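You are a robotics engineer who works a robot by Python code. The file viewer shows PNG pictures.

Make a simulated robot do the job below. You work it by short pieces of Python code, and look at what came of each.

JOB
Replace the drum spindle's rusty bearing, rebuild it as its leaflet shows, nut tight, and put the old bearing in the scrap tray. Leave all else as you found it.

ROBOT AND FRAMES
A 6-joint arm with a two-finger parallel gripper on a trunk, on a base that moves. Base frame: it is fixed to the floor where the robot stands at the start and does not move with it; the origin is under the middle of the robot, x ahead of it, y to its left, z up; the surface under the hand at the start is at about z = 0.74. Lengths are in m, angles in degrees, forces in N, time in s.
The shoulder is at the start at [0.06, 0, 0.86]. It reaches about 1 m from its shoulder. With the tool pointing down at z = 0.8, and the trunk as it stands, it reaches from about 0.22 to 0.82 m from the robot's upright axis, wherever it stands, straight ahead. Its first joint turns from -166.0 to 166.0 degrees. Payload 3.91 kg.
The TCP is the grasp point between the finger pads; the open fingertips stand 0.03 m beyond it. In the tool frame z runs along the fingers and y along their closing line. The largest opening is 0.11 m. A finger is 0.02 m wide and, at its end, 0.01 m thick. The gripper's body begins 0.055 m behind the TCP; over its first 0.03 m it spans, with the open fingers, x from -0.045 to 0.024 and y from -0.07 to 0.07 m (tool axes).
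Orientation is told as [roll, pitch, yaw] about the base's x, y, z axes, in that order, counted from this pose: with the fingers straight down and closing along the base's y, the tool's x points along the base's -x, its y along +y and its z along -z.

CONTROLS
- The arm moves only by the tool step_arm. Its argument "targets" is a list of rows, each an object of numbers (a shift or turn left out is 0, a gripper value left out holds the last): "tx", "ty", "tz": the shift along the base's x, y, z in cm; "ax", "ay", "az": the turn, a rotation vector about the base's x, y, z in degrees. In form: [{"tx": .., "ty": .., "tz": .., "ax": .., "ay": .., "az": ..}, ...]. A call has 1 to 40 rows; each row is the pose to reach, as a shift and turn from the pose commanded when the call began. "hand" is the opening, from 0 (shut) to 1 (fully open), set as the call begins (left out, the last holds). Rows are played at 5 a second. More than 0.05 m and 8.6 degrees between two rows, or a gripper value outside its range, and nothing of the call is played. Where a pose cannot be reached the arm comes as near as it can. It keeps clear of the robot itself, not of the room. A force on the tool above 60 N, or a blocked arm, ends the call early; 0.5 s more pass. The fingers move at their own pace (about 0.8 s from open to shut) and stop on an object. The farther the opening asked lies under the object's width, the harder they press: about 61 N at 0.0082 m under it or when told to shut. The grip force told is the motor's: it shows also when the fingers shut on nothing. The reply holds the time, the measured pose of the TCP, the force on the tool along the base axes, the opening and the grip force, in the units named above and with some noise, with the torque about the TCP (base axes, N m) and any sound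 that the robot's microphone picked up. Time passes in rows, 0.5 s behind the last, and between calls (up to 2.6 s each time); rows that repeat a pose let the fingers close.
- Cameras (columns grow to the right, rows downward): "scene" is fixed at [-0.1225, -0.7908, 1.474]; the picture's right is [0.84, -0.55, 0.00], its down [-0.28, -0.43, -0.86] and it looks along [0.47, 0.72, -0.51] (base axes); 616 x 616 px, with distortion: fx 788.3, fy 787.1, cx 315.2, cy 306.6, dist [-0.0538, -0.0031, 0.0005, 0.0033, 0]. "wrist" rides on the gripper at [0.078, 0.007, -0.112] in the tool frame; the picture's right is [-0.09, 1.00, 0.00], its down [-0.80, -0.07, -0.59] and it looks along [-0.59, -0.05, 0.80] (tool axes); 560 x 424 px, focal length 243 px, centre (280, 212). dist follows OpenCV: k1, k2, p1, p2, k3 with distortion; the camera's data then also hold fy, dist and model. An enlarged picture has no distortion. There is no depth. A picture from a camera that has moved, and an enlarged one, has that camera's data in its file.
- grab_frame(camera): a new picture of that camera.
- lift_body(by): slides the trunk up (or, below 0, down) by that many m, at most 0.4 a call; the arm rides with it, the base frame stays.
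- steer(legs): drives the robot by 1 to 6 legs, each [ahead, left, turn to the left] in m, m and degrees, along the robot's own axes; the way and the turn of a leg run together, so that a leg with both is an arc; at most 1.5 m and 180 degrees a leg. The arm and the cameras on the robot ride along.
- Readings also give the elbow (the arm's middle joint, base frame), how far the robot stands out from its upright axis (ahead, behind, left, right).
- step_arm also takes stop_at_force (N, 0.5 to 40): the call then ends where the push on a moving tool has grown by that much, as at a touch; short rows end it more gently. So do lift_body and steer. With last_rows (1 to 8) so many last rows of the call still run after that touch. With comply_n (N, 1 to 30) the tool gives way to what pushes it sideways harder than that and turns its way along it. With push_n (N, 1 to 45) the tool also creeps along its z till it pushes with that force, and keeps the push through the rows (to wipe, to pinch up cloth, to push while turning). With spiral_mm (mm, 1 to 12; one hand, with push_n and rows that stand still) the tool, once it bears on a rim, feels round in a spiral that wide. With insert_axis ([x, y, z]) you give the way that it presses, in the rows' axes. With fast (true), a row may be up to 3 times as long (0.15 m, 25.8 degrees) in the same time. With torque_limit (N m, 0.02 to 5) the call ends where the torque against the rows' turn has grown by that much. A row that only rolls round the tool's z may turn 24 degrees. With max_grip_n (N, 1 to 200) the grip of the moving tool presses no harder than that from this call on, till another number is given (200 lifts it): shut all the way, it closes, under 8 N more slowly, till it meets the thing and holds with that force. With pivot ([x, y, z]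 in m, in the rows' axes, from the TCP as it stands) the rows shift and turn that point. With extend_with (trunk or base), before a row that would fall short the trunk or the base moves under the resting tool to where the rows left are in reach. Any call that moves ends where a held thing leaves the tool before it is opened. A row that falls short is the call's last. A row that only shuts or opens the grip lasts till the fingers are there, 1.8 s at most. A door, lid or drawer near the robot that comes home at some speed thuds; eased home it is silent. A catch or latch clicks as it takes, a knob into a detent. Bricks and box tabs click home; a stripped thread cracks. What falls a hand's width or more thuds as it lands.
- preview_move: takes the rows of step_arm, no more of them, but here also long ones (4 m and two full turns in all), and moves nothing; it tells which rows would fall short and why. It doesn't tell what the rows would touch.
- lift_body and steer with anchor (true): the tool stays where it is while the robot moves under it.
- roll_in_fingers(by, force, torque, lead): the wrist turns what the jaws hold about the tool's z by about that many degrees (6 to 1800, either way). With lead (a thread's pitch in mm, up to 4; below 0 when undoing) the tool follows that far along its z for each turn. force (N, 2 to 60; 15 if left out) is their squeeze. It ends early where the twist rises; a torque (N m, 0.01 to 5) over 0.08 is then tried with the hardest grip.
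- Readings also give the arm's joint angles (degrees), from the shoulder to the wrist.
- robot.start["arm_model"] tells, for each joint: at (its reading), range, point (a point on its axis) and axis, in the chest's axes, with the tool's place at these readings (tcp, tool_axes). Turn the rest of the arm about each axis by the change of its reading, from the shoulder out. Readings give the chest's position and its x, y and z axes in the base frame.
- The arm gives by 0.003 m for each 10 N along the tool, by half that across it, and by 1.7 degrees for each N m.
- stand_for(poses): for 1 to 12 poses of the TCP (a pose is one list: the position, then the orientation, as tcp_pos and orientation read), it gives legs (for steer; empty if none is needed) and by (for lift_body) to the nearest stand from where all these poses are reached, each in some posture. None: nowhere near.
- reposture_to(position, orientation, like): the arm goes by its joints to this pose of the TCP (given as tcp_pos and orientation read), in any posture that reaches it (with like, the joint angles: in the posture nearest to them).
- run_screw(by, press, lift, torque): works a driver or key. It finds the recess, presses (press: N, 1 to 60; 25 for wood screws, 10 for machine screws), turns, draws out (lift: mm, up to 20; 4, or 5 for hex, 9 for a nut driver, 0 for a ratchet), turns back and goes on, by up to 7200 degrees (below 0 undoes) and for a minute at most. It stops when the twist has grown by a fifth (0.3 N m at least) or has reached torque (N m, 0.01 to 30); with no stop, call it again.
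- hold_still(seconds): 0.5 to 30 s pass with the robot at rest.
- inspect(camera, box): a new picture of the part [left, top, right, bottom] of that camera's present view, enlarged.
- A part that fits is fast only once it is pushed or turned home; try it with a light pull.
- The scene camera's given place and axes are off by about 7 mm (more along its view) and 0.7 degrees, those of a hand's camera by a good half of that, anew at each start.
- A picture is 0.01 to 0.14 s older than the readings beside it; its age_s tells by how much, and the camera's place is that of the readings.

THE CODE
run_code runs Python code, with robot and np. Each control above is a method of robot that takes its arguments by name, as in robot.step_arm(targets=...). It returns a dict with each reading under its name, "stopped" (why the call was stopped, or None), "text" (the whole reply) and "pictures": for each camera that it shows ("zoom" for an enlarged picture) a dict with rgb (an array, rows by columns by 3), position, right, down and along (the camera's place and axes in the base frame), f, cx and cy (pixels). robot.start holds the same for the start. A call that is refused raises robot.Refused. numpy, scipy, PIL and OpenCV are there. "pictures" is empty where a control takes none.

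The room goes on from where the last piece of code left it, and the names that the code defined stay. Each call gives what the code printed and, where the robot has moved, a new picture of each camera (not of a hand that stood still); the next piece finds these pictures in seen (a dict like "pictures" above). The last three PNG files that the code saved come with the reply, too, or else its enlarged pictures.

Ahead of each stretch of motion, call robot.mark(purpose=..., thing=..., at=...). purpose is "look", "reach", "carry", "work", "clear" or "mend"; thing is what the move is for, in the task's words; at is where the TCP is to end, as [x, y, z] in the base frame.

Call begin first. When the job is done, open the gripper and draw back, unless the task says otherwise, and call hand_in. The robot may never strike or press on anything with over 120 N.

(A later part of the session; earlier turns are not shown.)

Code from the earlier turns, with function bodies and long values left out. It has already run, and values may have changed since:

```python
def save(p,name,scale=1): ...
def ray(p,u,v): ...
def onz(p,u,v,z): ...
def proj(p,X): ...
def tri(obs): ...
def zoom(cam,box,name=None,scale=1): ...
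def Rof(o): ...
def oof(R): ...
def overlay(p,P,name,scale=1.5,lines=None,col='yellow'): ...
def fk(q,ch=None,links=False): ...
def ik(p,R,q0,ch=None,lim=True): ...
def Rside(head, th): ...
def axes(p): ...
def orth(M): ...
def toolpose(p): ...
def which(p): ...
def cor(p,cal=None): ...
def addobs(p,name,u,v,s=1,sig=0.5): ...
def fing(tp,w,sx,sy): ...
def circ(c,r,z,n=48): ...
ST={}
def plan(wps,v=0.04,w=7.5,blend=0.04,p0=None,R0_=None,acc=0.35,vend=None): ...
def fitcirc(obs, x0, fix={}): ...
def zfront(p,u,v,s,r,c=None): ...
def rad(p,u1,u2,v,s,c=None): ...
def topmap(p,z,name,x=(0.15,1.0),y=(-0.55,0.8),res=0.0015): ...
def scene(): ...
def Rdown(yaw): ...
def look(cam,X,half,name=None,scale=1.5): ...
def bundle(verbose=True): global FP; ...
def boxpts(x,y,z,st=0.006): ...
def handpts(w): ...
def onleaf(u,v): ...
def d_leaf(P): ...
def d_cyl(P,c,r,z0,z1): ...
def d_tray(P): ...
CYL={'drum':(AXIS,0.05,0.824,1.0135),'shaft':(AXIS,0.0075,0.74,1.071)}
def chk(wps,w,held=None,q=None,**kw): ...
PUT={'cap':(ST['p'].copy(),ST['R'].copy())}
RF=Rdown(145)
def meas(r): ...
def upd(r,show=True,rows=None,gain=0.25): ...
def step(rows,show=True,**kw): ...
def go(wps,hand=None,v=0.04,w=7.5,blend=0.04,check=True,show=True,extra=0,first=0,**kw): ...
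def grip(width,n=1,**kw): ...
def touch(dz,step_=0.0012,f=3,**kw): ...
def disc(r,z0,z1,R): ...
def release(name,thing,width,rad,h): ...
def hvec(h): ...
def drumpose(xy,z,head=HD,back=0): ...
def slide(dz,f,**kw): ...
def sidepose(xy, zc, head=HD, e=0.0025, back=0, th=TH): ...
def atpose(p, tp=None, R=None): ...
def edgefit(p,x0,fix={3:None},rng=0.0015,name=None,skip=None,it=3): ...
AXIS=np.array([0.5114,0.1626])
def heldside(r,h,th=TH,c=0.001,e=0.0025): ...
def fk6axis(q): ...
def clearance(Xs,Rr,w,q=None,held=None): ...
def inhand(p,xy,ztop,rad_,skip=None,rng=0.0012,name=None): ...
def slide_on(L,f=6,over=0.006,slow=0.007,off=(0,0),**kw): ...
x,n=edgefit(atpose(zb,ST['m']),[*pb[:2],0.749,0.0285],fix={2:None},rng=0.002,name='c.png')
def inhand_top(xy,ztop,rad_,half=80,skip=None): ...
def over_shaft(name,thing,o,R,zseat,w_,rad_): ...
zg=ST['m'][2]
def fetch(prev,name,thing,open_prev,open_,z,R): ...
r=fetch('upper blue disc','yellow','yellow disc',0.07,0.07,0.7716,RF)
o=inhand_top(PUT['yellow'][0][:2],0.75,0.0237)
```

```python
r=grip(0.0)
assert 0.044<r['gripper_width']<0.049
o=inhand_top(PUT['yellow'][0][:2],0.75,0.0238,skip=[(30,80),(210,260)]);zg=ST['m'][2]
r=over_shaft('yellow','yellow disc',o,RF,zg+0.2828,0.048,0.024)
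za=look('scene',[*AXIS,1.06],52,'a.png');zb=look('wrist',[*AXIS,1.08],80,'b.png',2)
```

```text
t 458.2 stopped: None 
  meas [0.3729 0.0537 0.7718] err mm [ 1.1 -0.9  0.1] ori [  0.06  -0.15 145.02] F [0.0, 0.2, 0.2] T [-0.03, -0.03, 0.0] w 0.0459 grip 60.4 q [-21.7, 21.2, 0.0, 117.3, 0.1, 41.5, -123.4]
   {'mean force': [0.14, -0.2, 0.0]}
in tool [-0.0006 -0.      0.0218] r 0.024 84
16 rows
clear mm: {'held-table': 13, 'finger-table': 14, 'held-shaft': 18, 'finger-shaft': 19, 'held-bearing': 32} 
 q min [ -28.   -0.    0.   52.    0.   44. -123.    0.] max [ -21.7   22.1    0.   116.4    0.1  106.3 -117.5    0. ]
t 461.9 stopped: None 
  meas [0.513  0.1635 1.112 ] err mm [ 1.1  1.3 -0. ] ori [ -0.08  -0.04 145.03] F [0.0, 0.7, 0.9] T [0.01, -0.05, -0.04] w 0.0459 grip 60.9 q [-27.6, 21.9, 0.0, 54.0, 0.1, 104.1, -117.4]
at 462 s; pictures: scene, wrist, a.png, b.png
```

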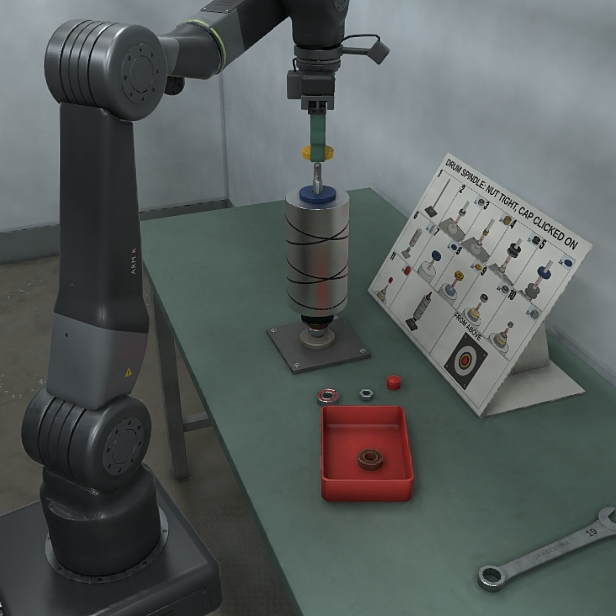

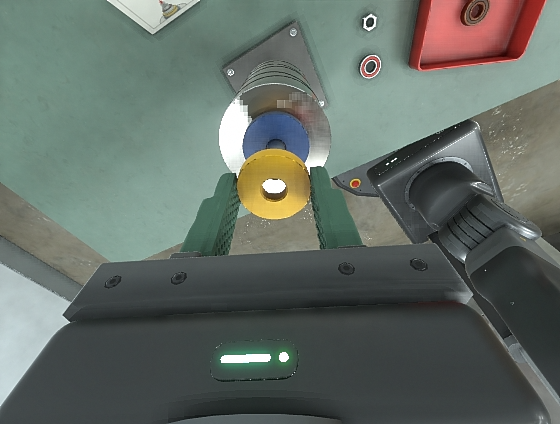

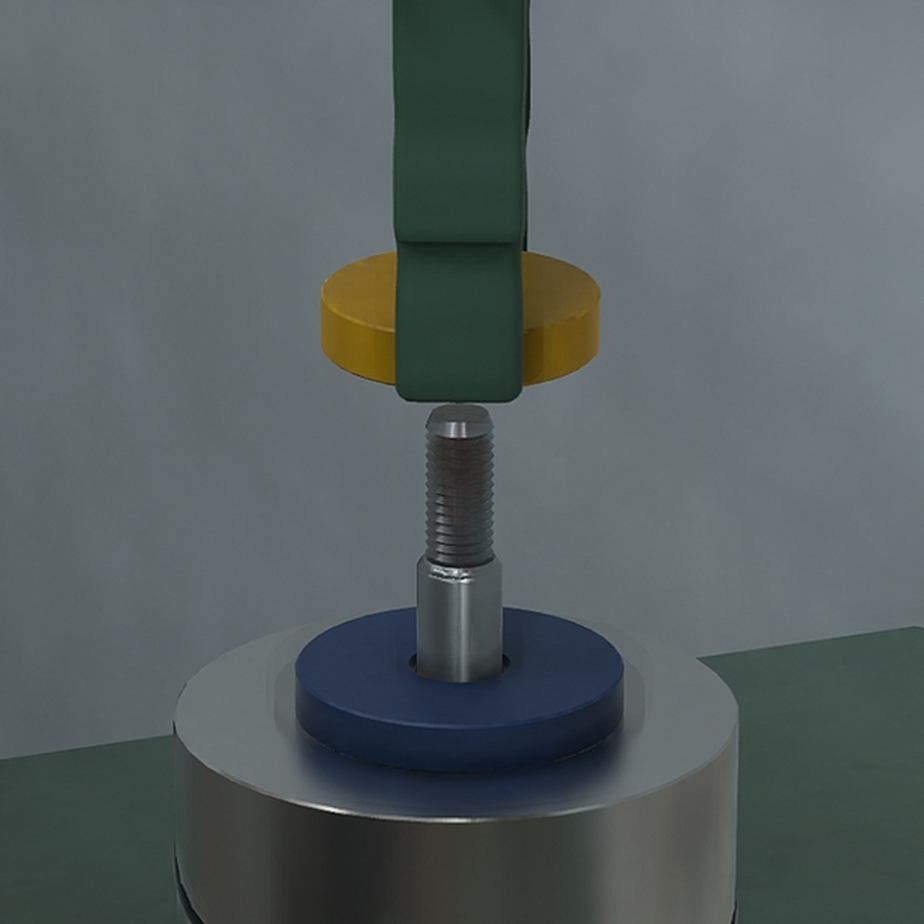

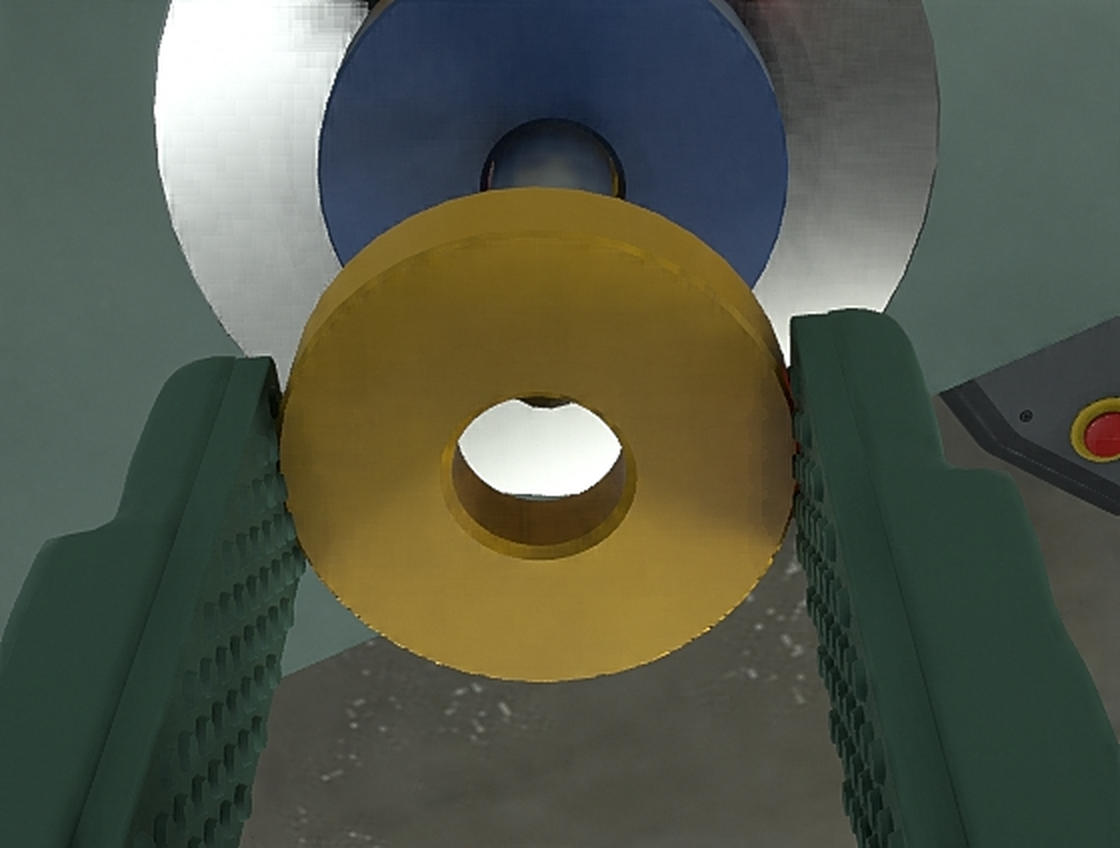

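```python
r=slide_on(ST['m'][2]-(zg+0.2828),f=5,off=(-0.0003,-0.0004))
assert r['stopped'] and abs(ST['m'][2]-(zg+0.2828))<0.002
r=fetch('yellow disc','bearing','upper bearing',0.06,0.052,0.7714,RF)
zb=look('wrist',[*PUT['bearing'][0][:2],0.751],70,'b.png',2);za=look('scene',[*AXIS,1.04],52,'a.png')
o=inhand_top(PUT['bearing'][0][:2],0.7508,0.0174,70)
```

```text
t 466.4 stopped: stopped in row 16: the force on the tool changed by as much as was asked; the commanded pose now lies on the row's line, as far along as the tool got 
  meas [0.5119 0.1627 1.0546] err mm [0.1 0.6 0. ] ori [  0.02  -0.3  145.08] F [-0.8, -0.1, 0.1] T [-0.02, -0.01, 0.0] w 0.0459 grip 60.9 q [-27.6, 21.6, 0.0, 63.3, 0.1, 95.0, -117.5]
t 467.8 stopped: None 
  meas [0.5116 0.1629 1.0543] err mm [-0.3  0.6 -0.3] ori [  0.07  -0.32 145.08] F [0.8, -0.7, -0.3] T [0.04, 0.0, 0.0] w 0.0599 grip 0.0 q [-27.6, 21.6, 0.0, 63.4, 0.1, 95.0, -117.4]
   {'mean force': [0.03, -0.06, -0.03]}
19 rows
clear mm: {'finger-table': 1, 'finger-bearing': 13, 'finger-tray': 20, 'finger-drum': 22, 'finger-shaft': 22, 'fore-drum': 23, 'finger-nut': 43} 
 q min [ -28.    8.    0.   50.   -0.   45. -132.    0.] max [ -13.1   27.2    0.   107.5    0.1  108.3 -117.5    0. ]
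t 471.9 stopped: None 
  meas [0.4369 0.02   0.7705] err mm [-0.3 -0.9 -0.9] ori [ -0.04   0.21 145.04] F [-0.3, -0.2, 0.3] T [0.0, 0.03, 0.01] w 0.0523 grip 0.0 q [-13.2, 27.0, 0.0, 108.1, -0.2, 44.7, -131.6]
in tool [-0.0004 -0.0007  0.0197] r 0.0173 95
at 472 s; pictures: scene, wrist, b.png, a.png
```

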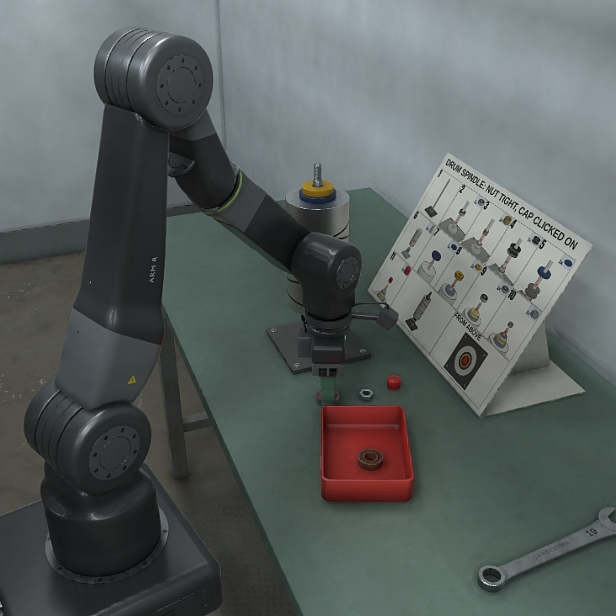

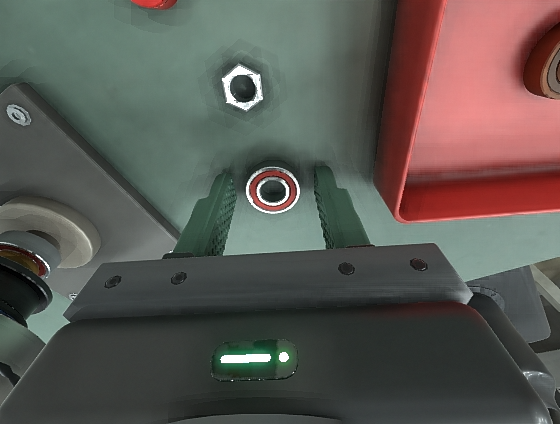

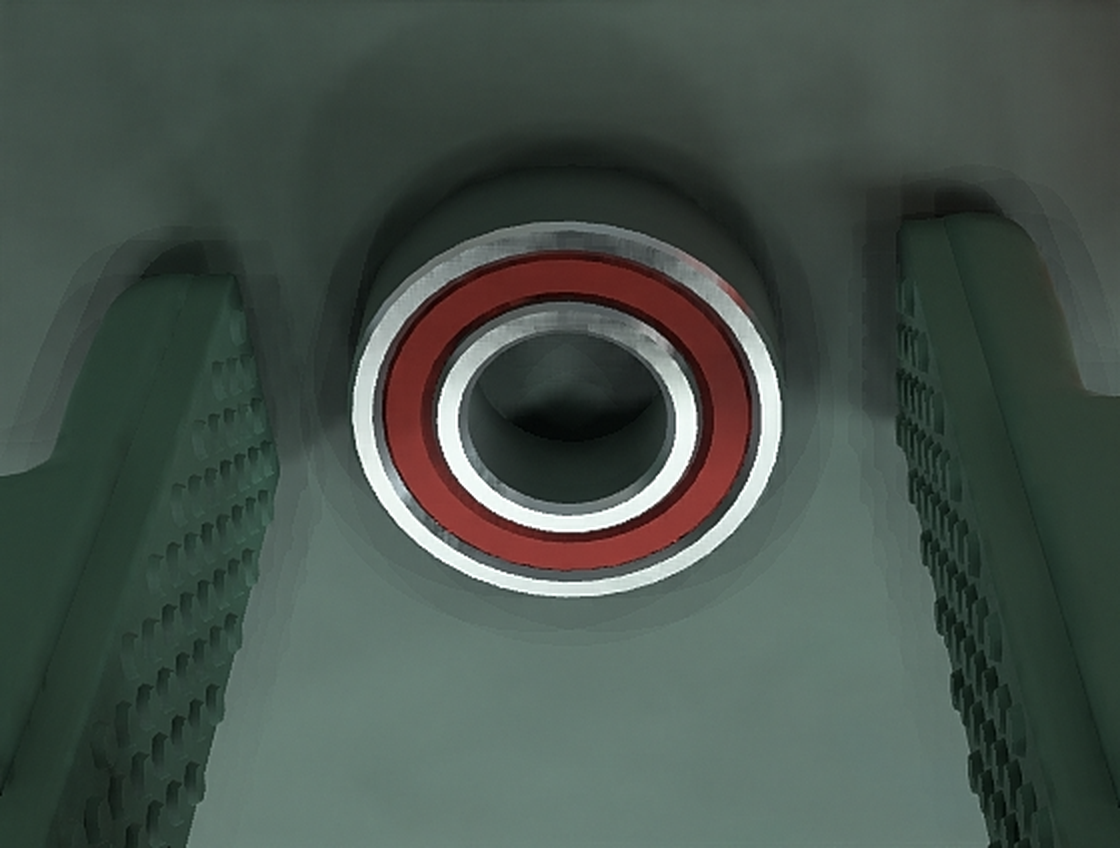

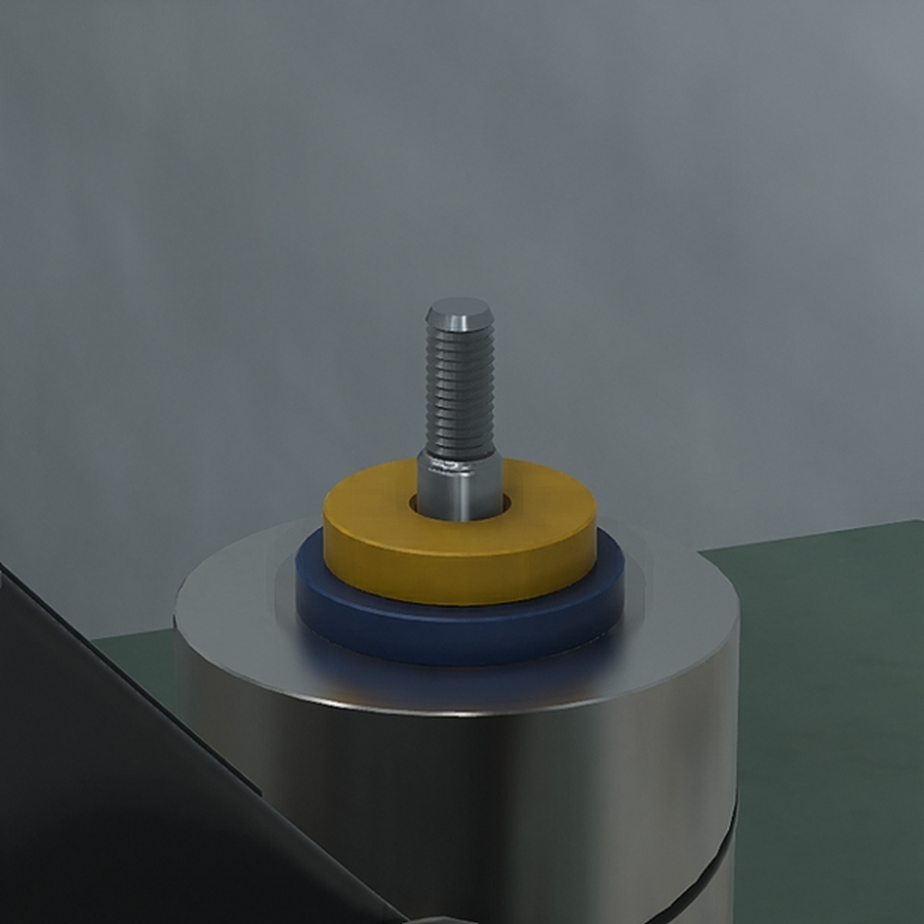

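```python
r=grip(0.0)
assert 0.031<r['gripper_width']<0.036
o=inhand_top(PUT['bearing'][0][:2],0.7508,0.0174,70,skip=[(30,80),(210,260)]);zg=ST['m'][2]
r=over_shaft('bearing','upper bearing',o,RF,zg+0.293,0.035,0.0175)
za=look('scene',[*AXIS,1.06],52,'a.png');zb=look('wrist',[*AXIS,1.08],70,'b.png',2)
```

```text
t 473.6 stopped: None 
  meas [0.4362 0.0207 0.7723] err mm [-0.9 -0.   1.2] ori [  0.03   0.11 144.91] F [0.2, -0.1, 0.4] T [0.0, -0.02, -0.02] w 0.0332 grip 61.1 q [-13.2, 26.9, 0.0, 108.0, -0.2, 44.9, -131.6]
   {'mean force': [0.04, 0.25, 1.0]}
in tool [-0.0001 -0.0002  0.0215] r 0.0167 64
16 rows
clear mm: {'held-table': 12, 'held-shaft': 13, 'finger-table': 13, 'finger-shaft': 14, 'fore-drum': 23, 'finger-tray': 32, 'held-nut': 32, 'finger-nut': 40} 
 q min [ -28.    8.    0.   52.   -0.   47. -132.    0.] max [ -13.1   25.6    0.   107.     0.   106.6 -117.4    0. ]
t 478.0 stopped: None 
  meas [0.5107 0.1622 1.1125] err mm [-0.7 -0.2  0.5] ori [ -0.06   0.16 144.97] F [-0.4, -1.3, -0.8] T [-0.02, 0.04, 0.01] w 0.0332 grip 61.2 q [-27.8, 21.6, 0.0, 54.5, -0.2, 103.8, -117.2]
at 478 s; pictures: scene, wrist, a.png, b.png
```

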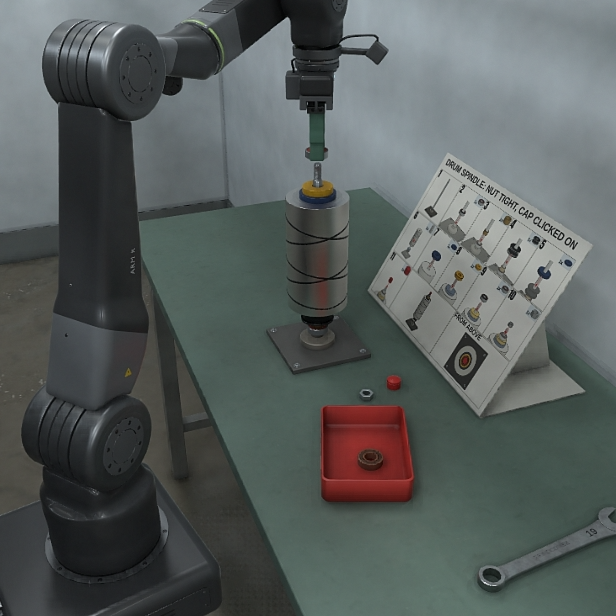

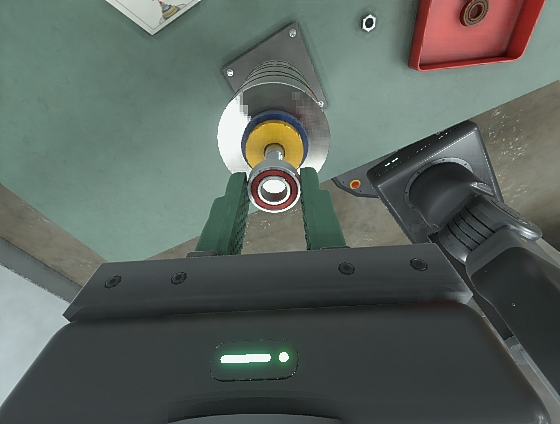

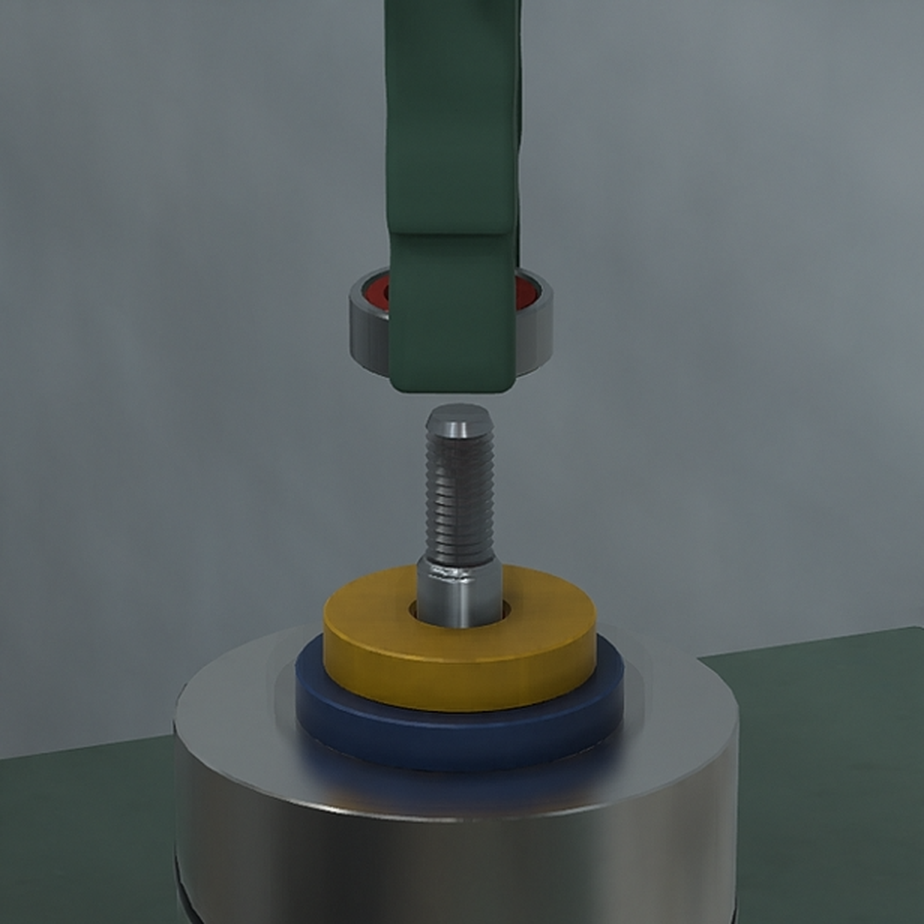

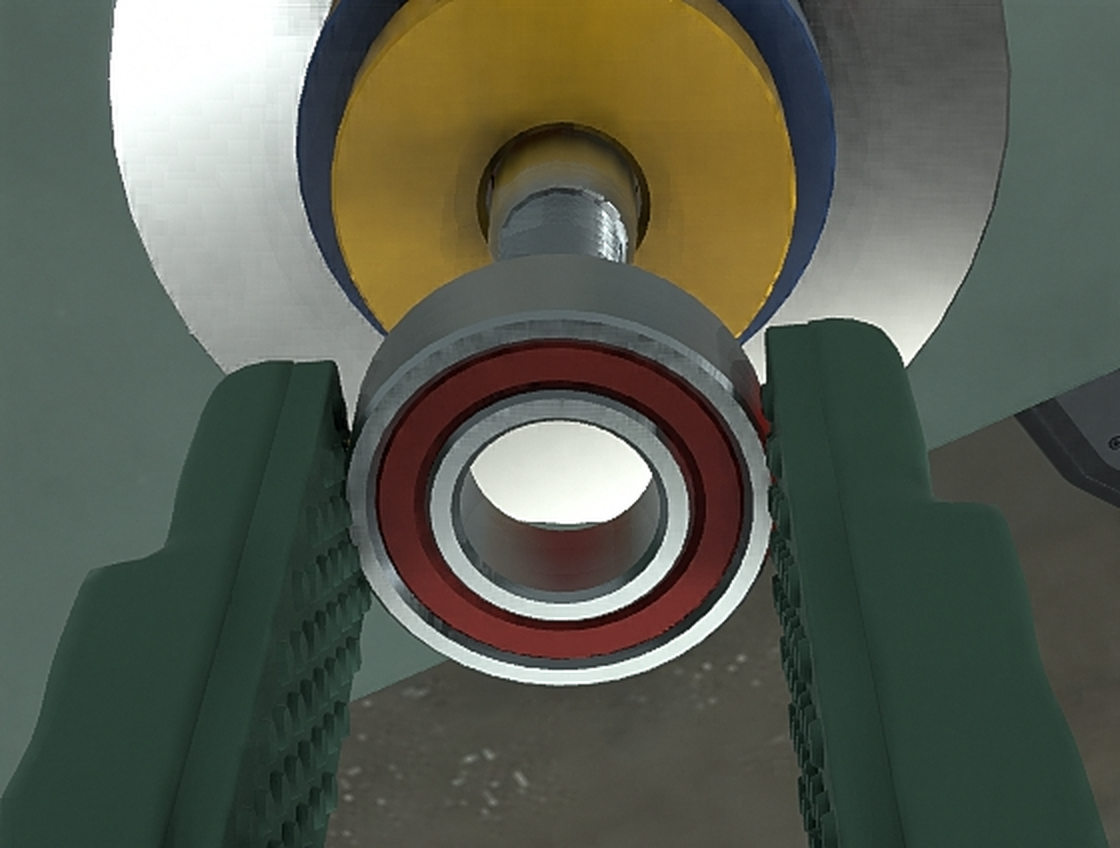

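```python
r=slide_on(ST['m'][2]-1.0645,f=5,off=(0.0013,-0.0002))
assert r['stopped'] and abs(ST['m'][2]-1.0645)<0.002
r=fetch('upper bearing','nut','nut',0.048,0.036,0.7714,RF)
zb=look('wrist',[*PUT['nut'][0][:2],0.751],50,'b.png',2);za=look('scene',[*AXIS,1.04],52,'a.png')
```

```text
t 482.0 stopped: stopped in row 14: the force on the tool changed by as much as was asked; the commanded pose now lies on the row's line, as far along as the tool got 
  meas [0.5121 0.1618 1.0648] err mm [-0.4 -0.3  0. ] ori [  0.05   0.13 145.06] F [-0.2, 1.3, -0.3] T [-0.02, 0.05, 0.02] w 0.0332 grip 61.1 q [-27.6, 21.5, 0.0, 61.9, -0.2, 96.5, -117.4]
t 482.8 stopped: None 
  meas [0.512  0.1616 1.0642] err mm [-0.4 -0.5 -0.5] ori [  0.11   0.09 145.05] F [-0.9, -0.2, -0.3] T [-0.02, 0.01, -0.02] w 0.0479 grip 0.0 q [-27.6, 21.6, 0.0, 62.0, -0.2, 96.4, -117.5]
   {'mean force': [-0.08, 0.61, 0.17]}
19 rows
clear mm: {'finger-table': 1, 'finger-nut': 13, 'fore-drum': 15, 'finger-shaft': 16, 'finger-cap': 21, 'finger-drum': 32, 'finger-tray': 34} 
 q min [ -27.   15.    0.   50.   -0.   49. -137.    0.] max [  -7.9   32.3    0.    98.6   -0.   108.5 -117.5    0. ]
t 487.7 stopped: None 
  meas [ 0.4913 -0.0057  0.7722] err mm [0.1 0.3 0.8] ori [ -0.02  -0.03 145.01] F [0.9, -0.1, 0.7] T [0.0, -0.02, -0.01] w 0.0362 grip 0.0 q [-8.0, 32.1, 0.0, 98.8, 0.0, 49.0, -136.9]
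at 488 s; pictures: scene, wrist, b.png, a.png
```

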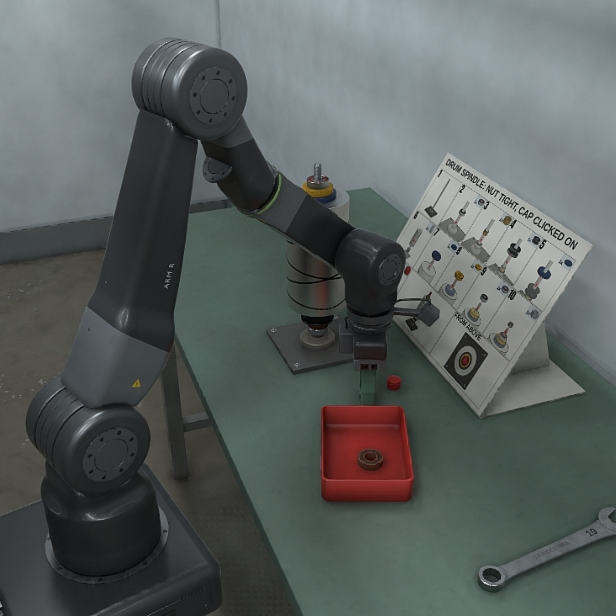

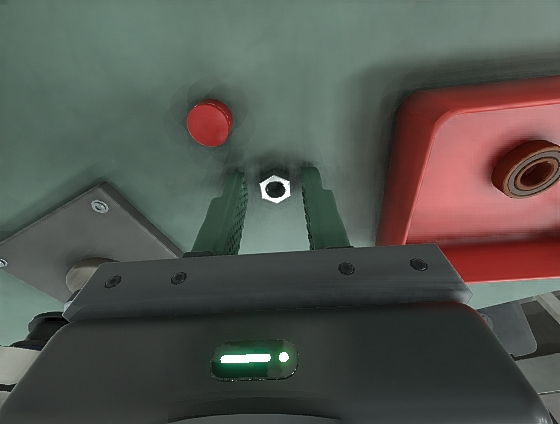

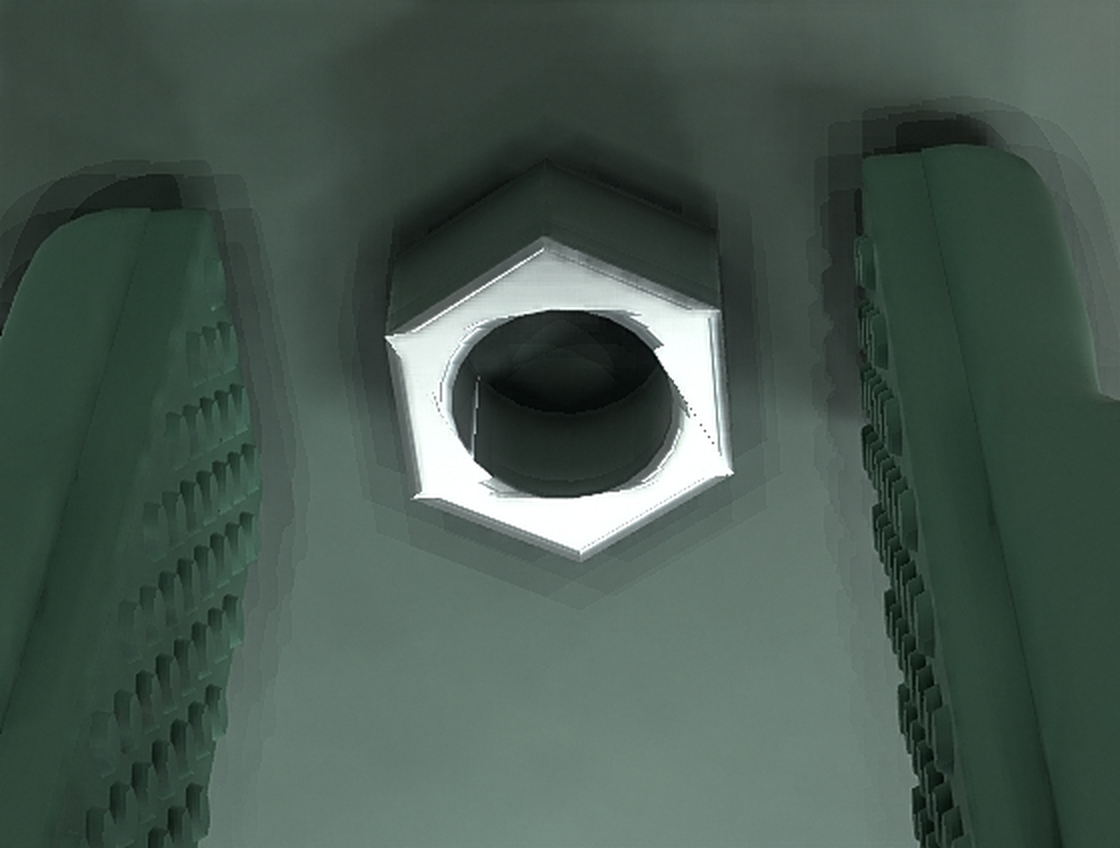

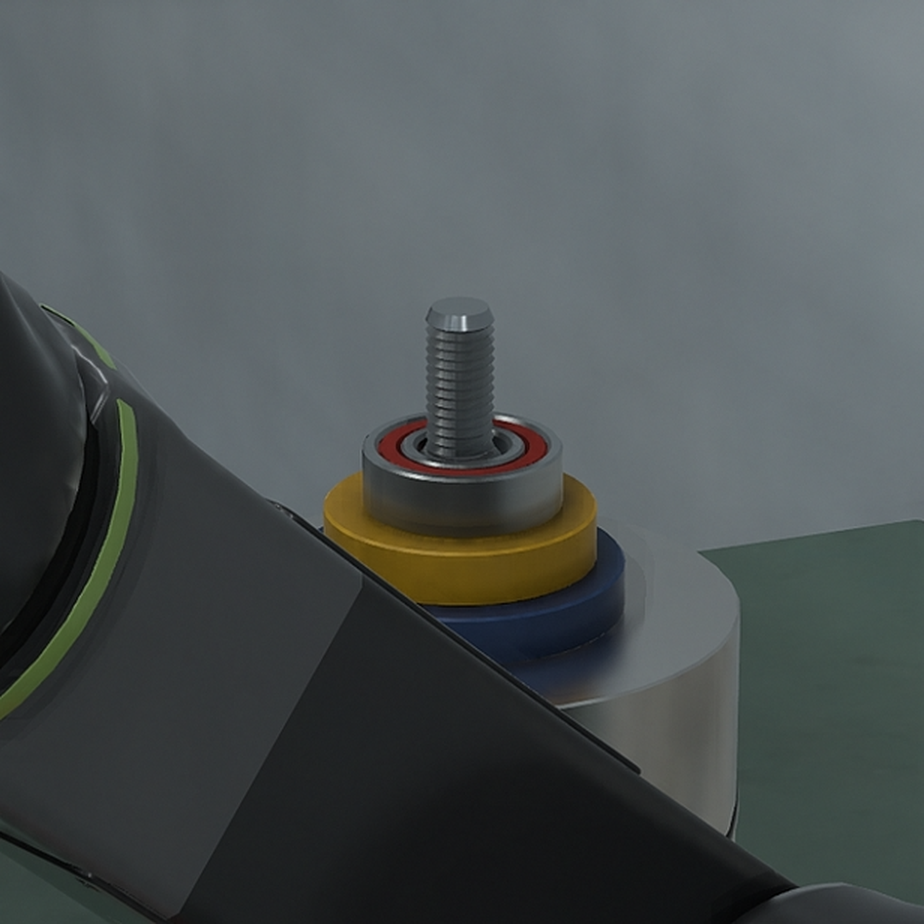

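```python
r=grip(0.0)
assert 0.016<r['gripper_width']<0.020
zg=ST['m'][2]
zb=look('wrist',[*PUT['nut'][0][:2],0.751],50,'c.png',2)
o=inhand_top(PUT['nut'][0][:2]+[0,0],0.7505,0.0066,50)
pw=atpose(zb,ST['m'])
o_nut=o.copy();o_nut[1]=0;o_nut[0]=np.clip(o_nut[0],-0.001,0.001)
r=over_shaft('nut','nut',o_nut,RF,1.076,0.019,0.011)
za=look('scene',[*AXIS,1.06],52,'a.png');zb=look('wrist',[*AXIS,1.075],50,'b.png',2)
```

```text
t 488.5 stopped: None 
  meas [ 0.4914 -0.0057  0.7718] err mm [0.2 0.2 0.2] ori [  0.03  -0.08 145.  ] F [0.1, -0.9, 0.8] T [0.01, 0.0, 0.03] w 0.0181 grip 61.7 q [-8.0, 32.2, 0.0, 98.7, 0.0, 49.1, -136.9]
   {'mean force': [-0.11, 0.05, 0.05]}
in tool [-0.0011  0.0003  0.0213] r 0.0067 90
16 rows
clear mm: {'held-shaft': 9, 'finger-shaft': 10, 'held-table': 13, 'finger-table': 14, 'fore-drum': 15, 'finger-cap': 24, 'held-cap': 32} 
 q min [ -27.   15.    0.   52.   -0.   51. -137.    0.] max [  -7.9   31.     0.    98.     0.   106.8 -117.5    0. ]
t 492.5 stopped: None 
  meas [0.5128 0.1633 1.1117] err mm [ 0.6  1.3 -0.3] ori [ -0.02   0.05 145.  ] F [-0.4, 1.2, -1.2] T [0.0, 0.0, -0.01] w 0.0181 grip 60.7 q [-27.7, 21.9, 0.0, 54.0, 0.0, 104.0, -117.3]
at 493 s; pictures: scene, wrist, c.png, a.png, b.png
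```

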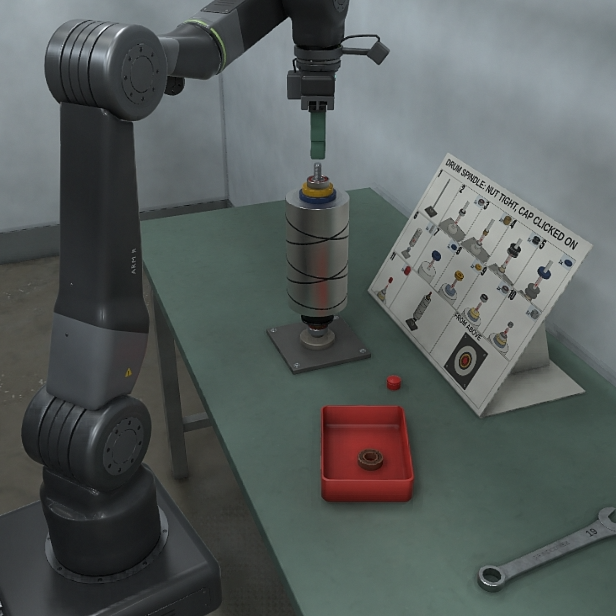

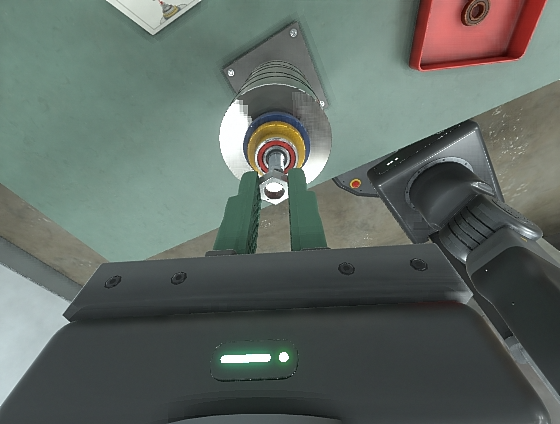

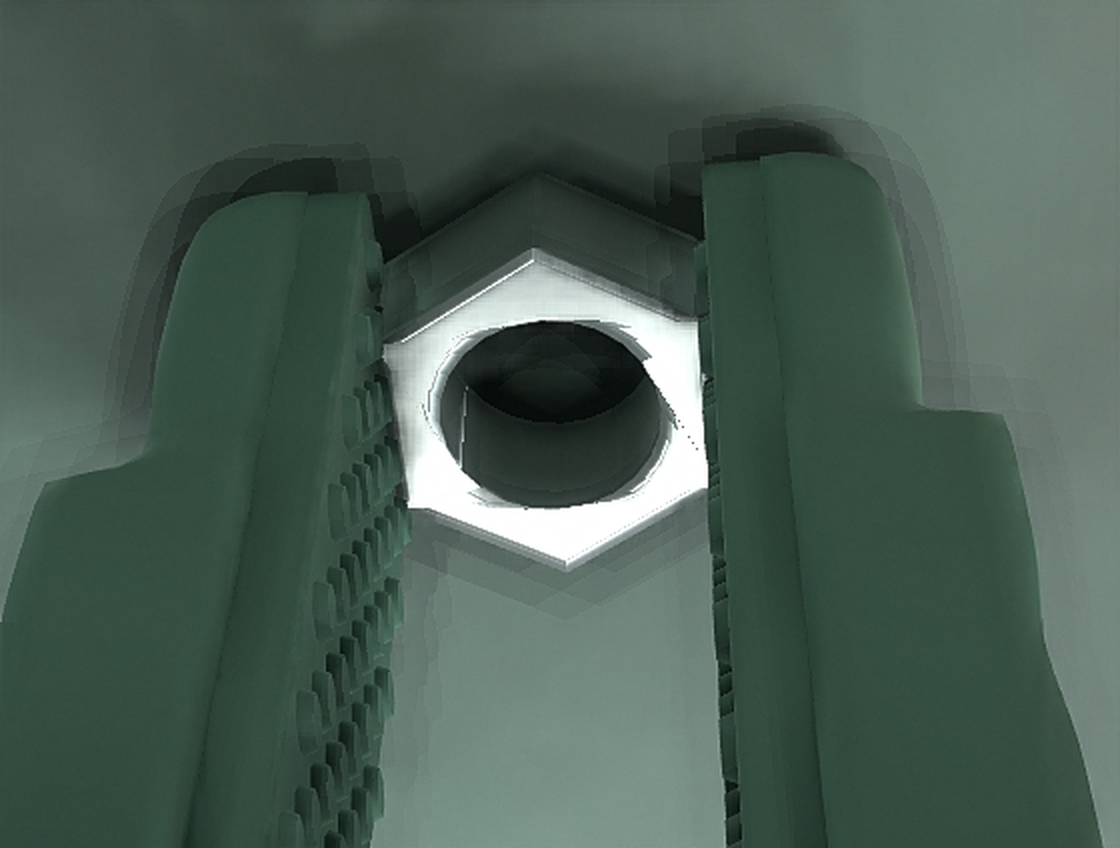

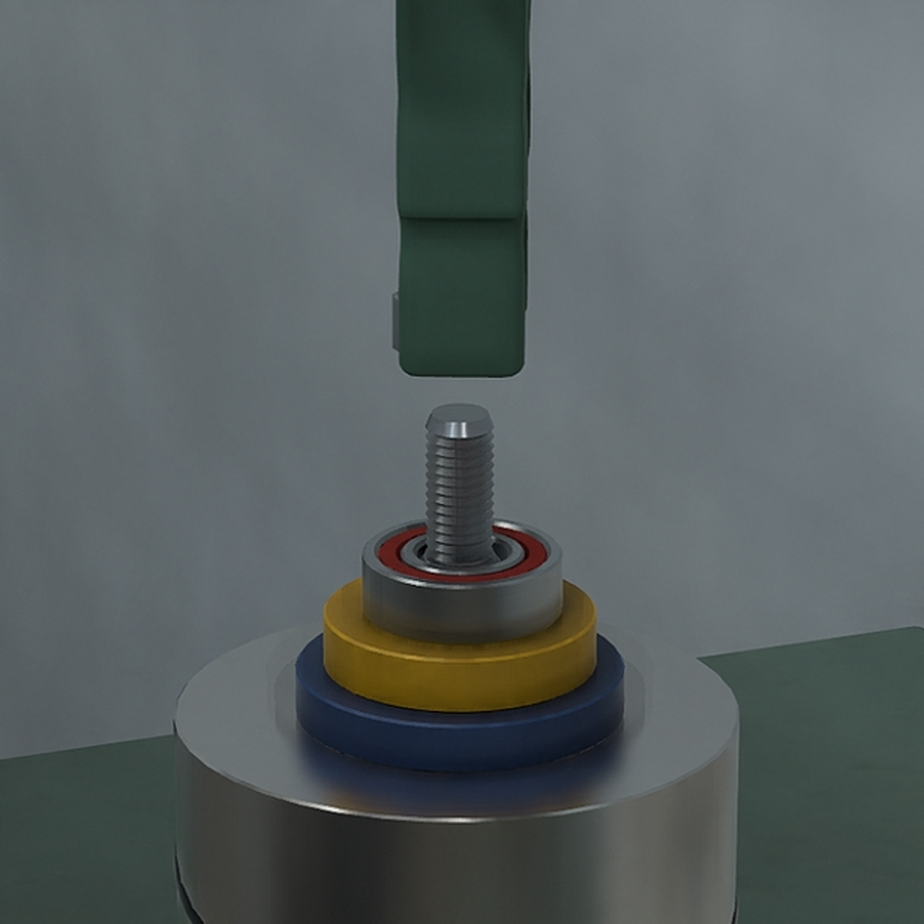

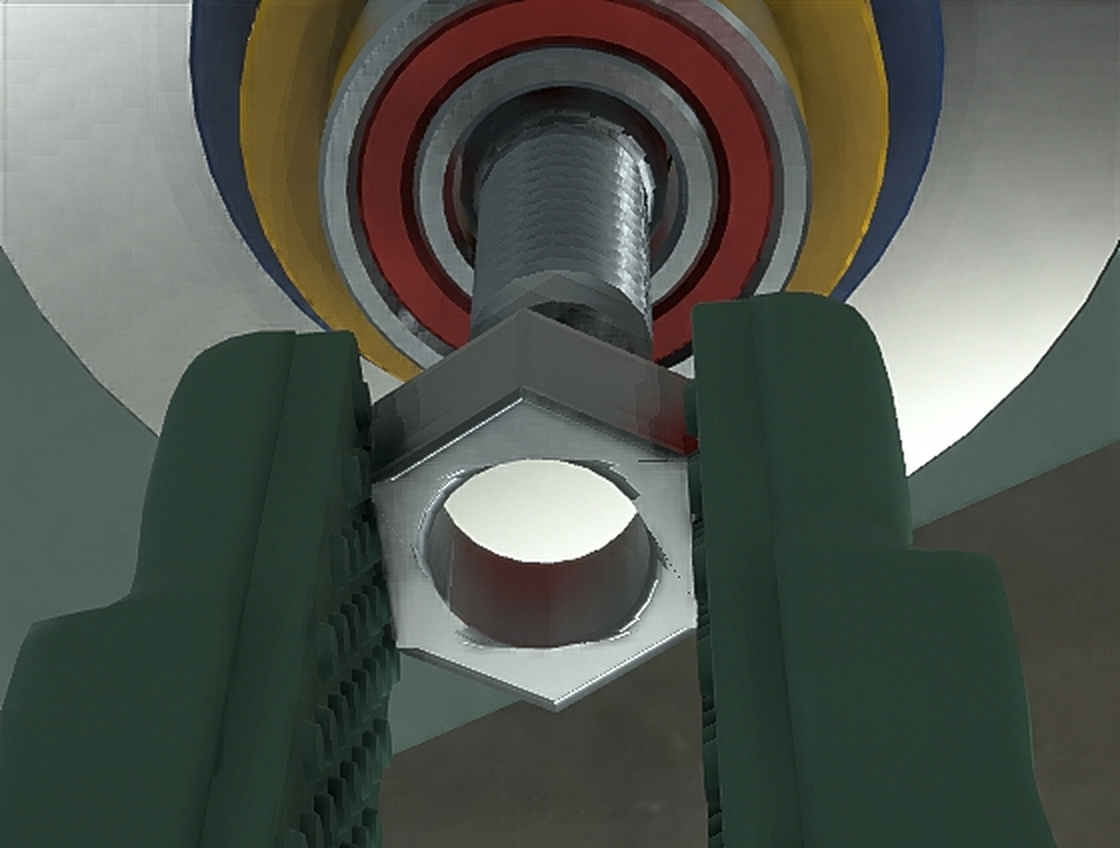

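```python
pw=cor(atpose(zb,ST['m']))
hole=onz(pw,540/2,553/2,ST['m'][2]-0.0213);tip=onz(pw,561/2,345/2,1.0685)
c55=hvec(55);print('lateral mm',(tip-hole)@c55*1000,hole,tip)
off=((tip-hole)@c55)*c55[:2]+0.0009*hvec(-34)[:2];print(off)
robot.mark(purpose='carry',thing='nut',at=[*AXIS,1.083])
z=[0.2,0.45,0.7,0.9,1.1,1.3,1.55,1.8,2.05,2.3,2.45,2.6,2.72,2.84,2.96,3.08,3.2,3.32,3.44]
rows=[dict(tz=-a,tx=float(off[0]*100*min(1,a/0.45)),ty=float(off[1]*100*min(1,a/0.45))) for a in z]
r=robot.step_arm(targets=rows,stop_at_force=5)
if r['stopped']: ST['cp']=ST['cp']+[*off,0];rows=[dict(tz=x['tz']) for x in rows]
upd(r,True,rows)
za=look('scene',[*AXIS,1.06],52,'a.png');zb=look('wrist',[*AXIS,1.06],50,'b.png',2)
```

```text
lateral mm -1.0683000819506816 [0.5119 0.1638 1.0904] [0.5128 0.1619 1.0685]
[ 0.0001 -0.0014]
t 494.7 stopped: stopped in row 8: the force on the tool changed by as much as was asked; the commanded pose now lies on the row's line, as far along as the tool got 
  meas [0.5131 0.1604 1.0998] err mm [ 0.6 -0.6  0. ] ori [  0.02  -0.12 144.99] F [-0.3, 0.2, 0.1] T [0.03, 0.03, 0.01] w 0.0181 grip 60.6 q [-27.4, 21.7, 0.0, 56.2, 0.0, 102.1, -117.6]
at 495 s; pictures: scene, wrist, a.png, b.png
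```

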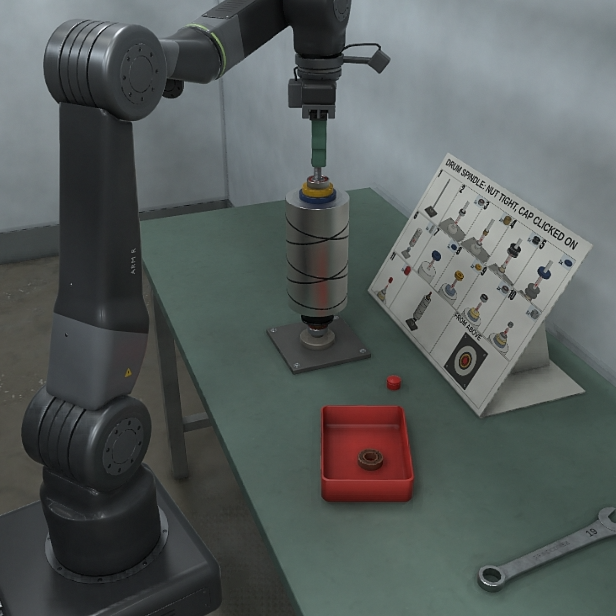

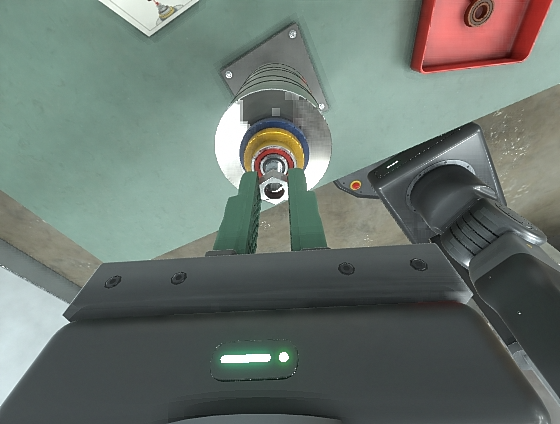

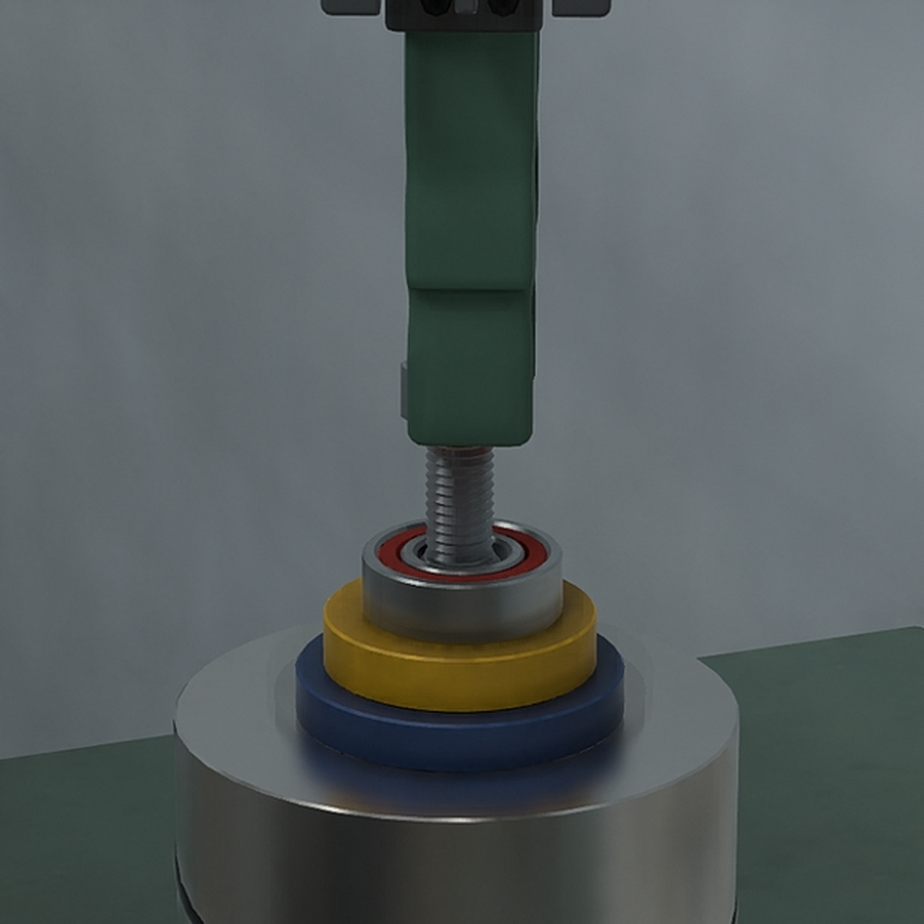

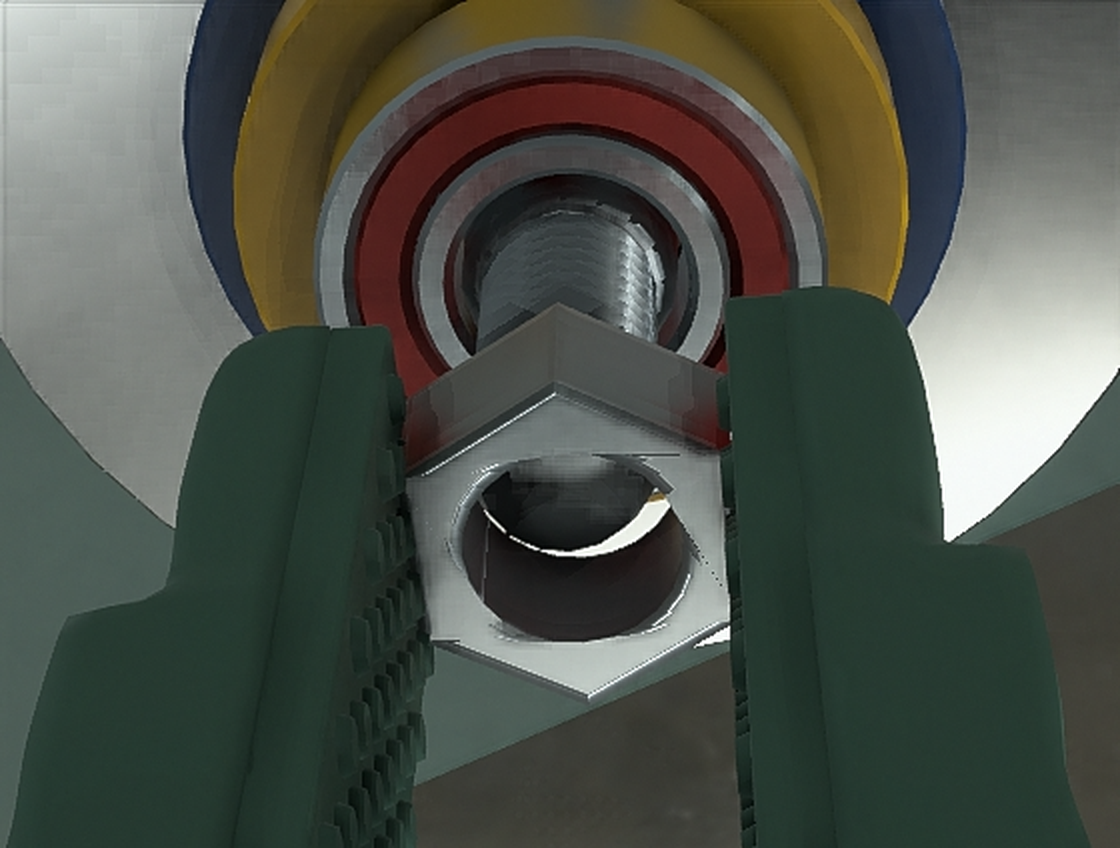

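```python
off=np.array([-0.0001,0.0008])
z=[0.0,0.05,0.15,0.3,0.5,0.7,0.9,1.1,1.3,1.45,1.6,1.72,1.84,1.96,2.08,2.2,2.32]
rows=[dict(tz=-a,tx=float(off[0]*100),ty=float(off[1]*100)) for a in z]
r=robot.step_arm(targets=rows,stop_at_force=6)
if r['stopped']: ST['cp']=ST['cp']+[*off,0];rows=[dict(tz=x['tz']) for x in rows]
upd(r,True,rows)
za=look('scene',[*AXIS,1.06],52,'a.png');zb=look('wrist',[*AXIS,1.06],50,'b.png',2)
```

```text
t 498.0 stopped: stopped in row 14: the force on the tool changed by as much as was asked; the commanded pose now lies on the row's line, as far along as the tool got 
  meas [0.5134 0.1626 1.0839] err mm [0.9 1.  0. ] ori [ -0.01  -0.09 144.98] F [-0.4, 1.0, -0.3] T [0.03, -0.01, 0.04] w 0.0181 grip 60.9 q [-27.5, 21.6, 0.0, 58.8, 0.0, 99.5, -117.5]
at 498 s; pictures: scene, wrist, a.png, b.png
```

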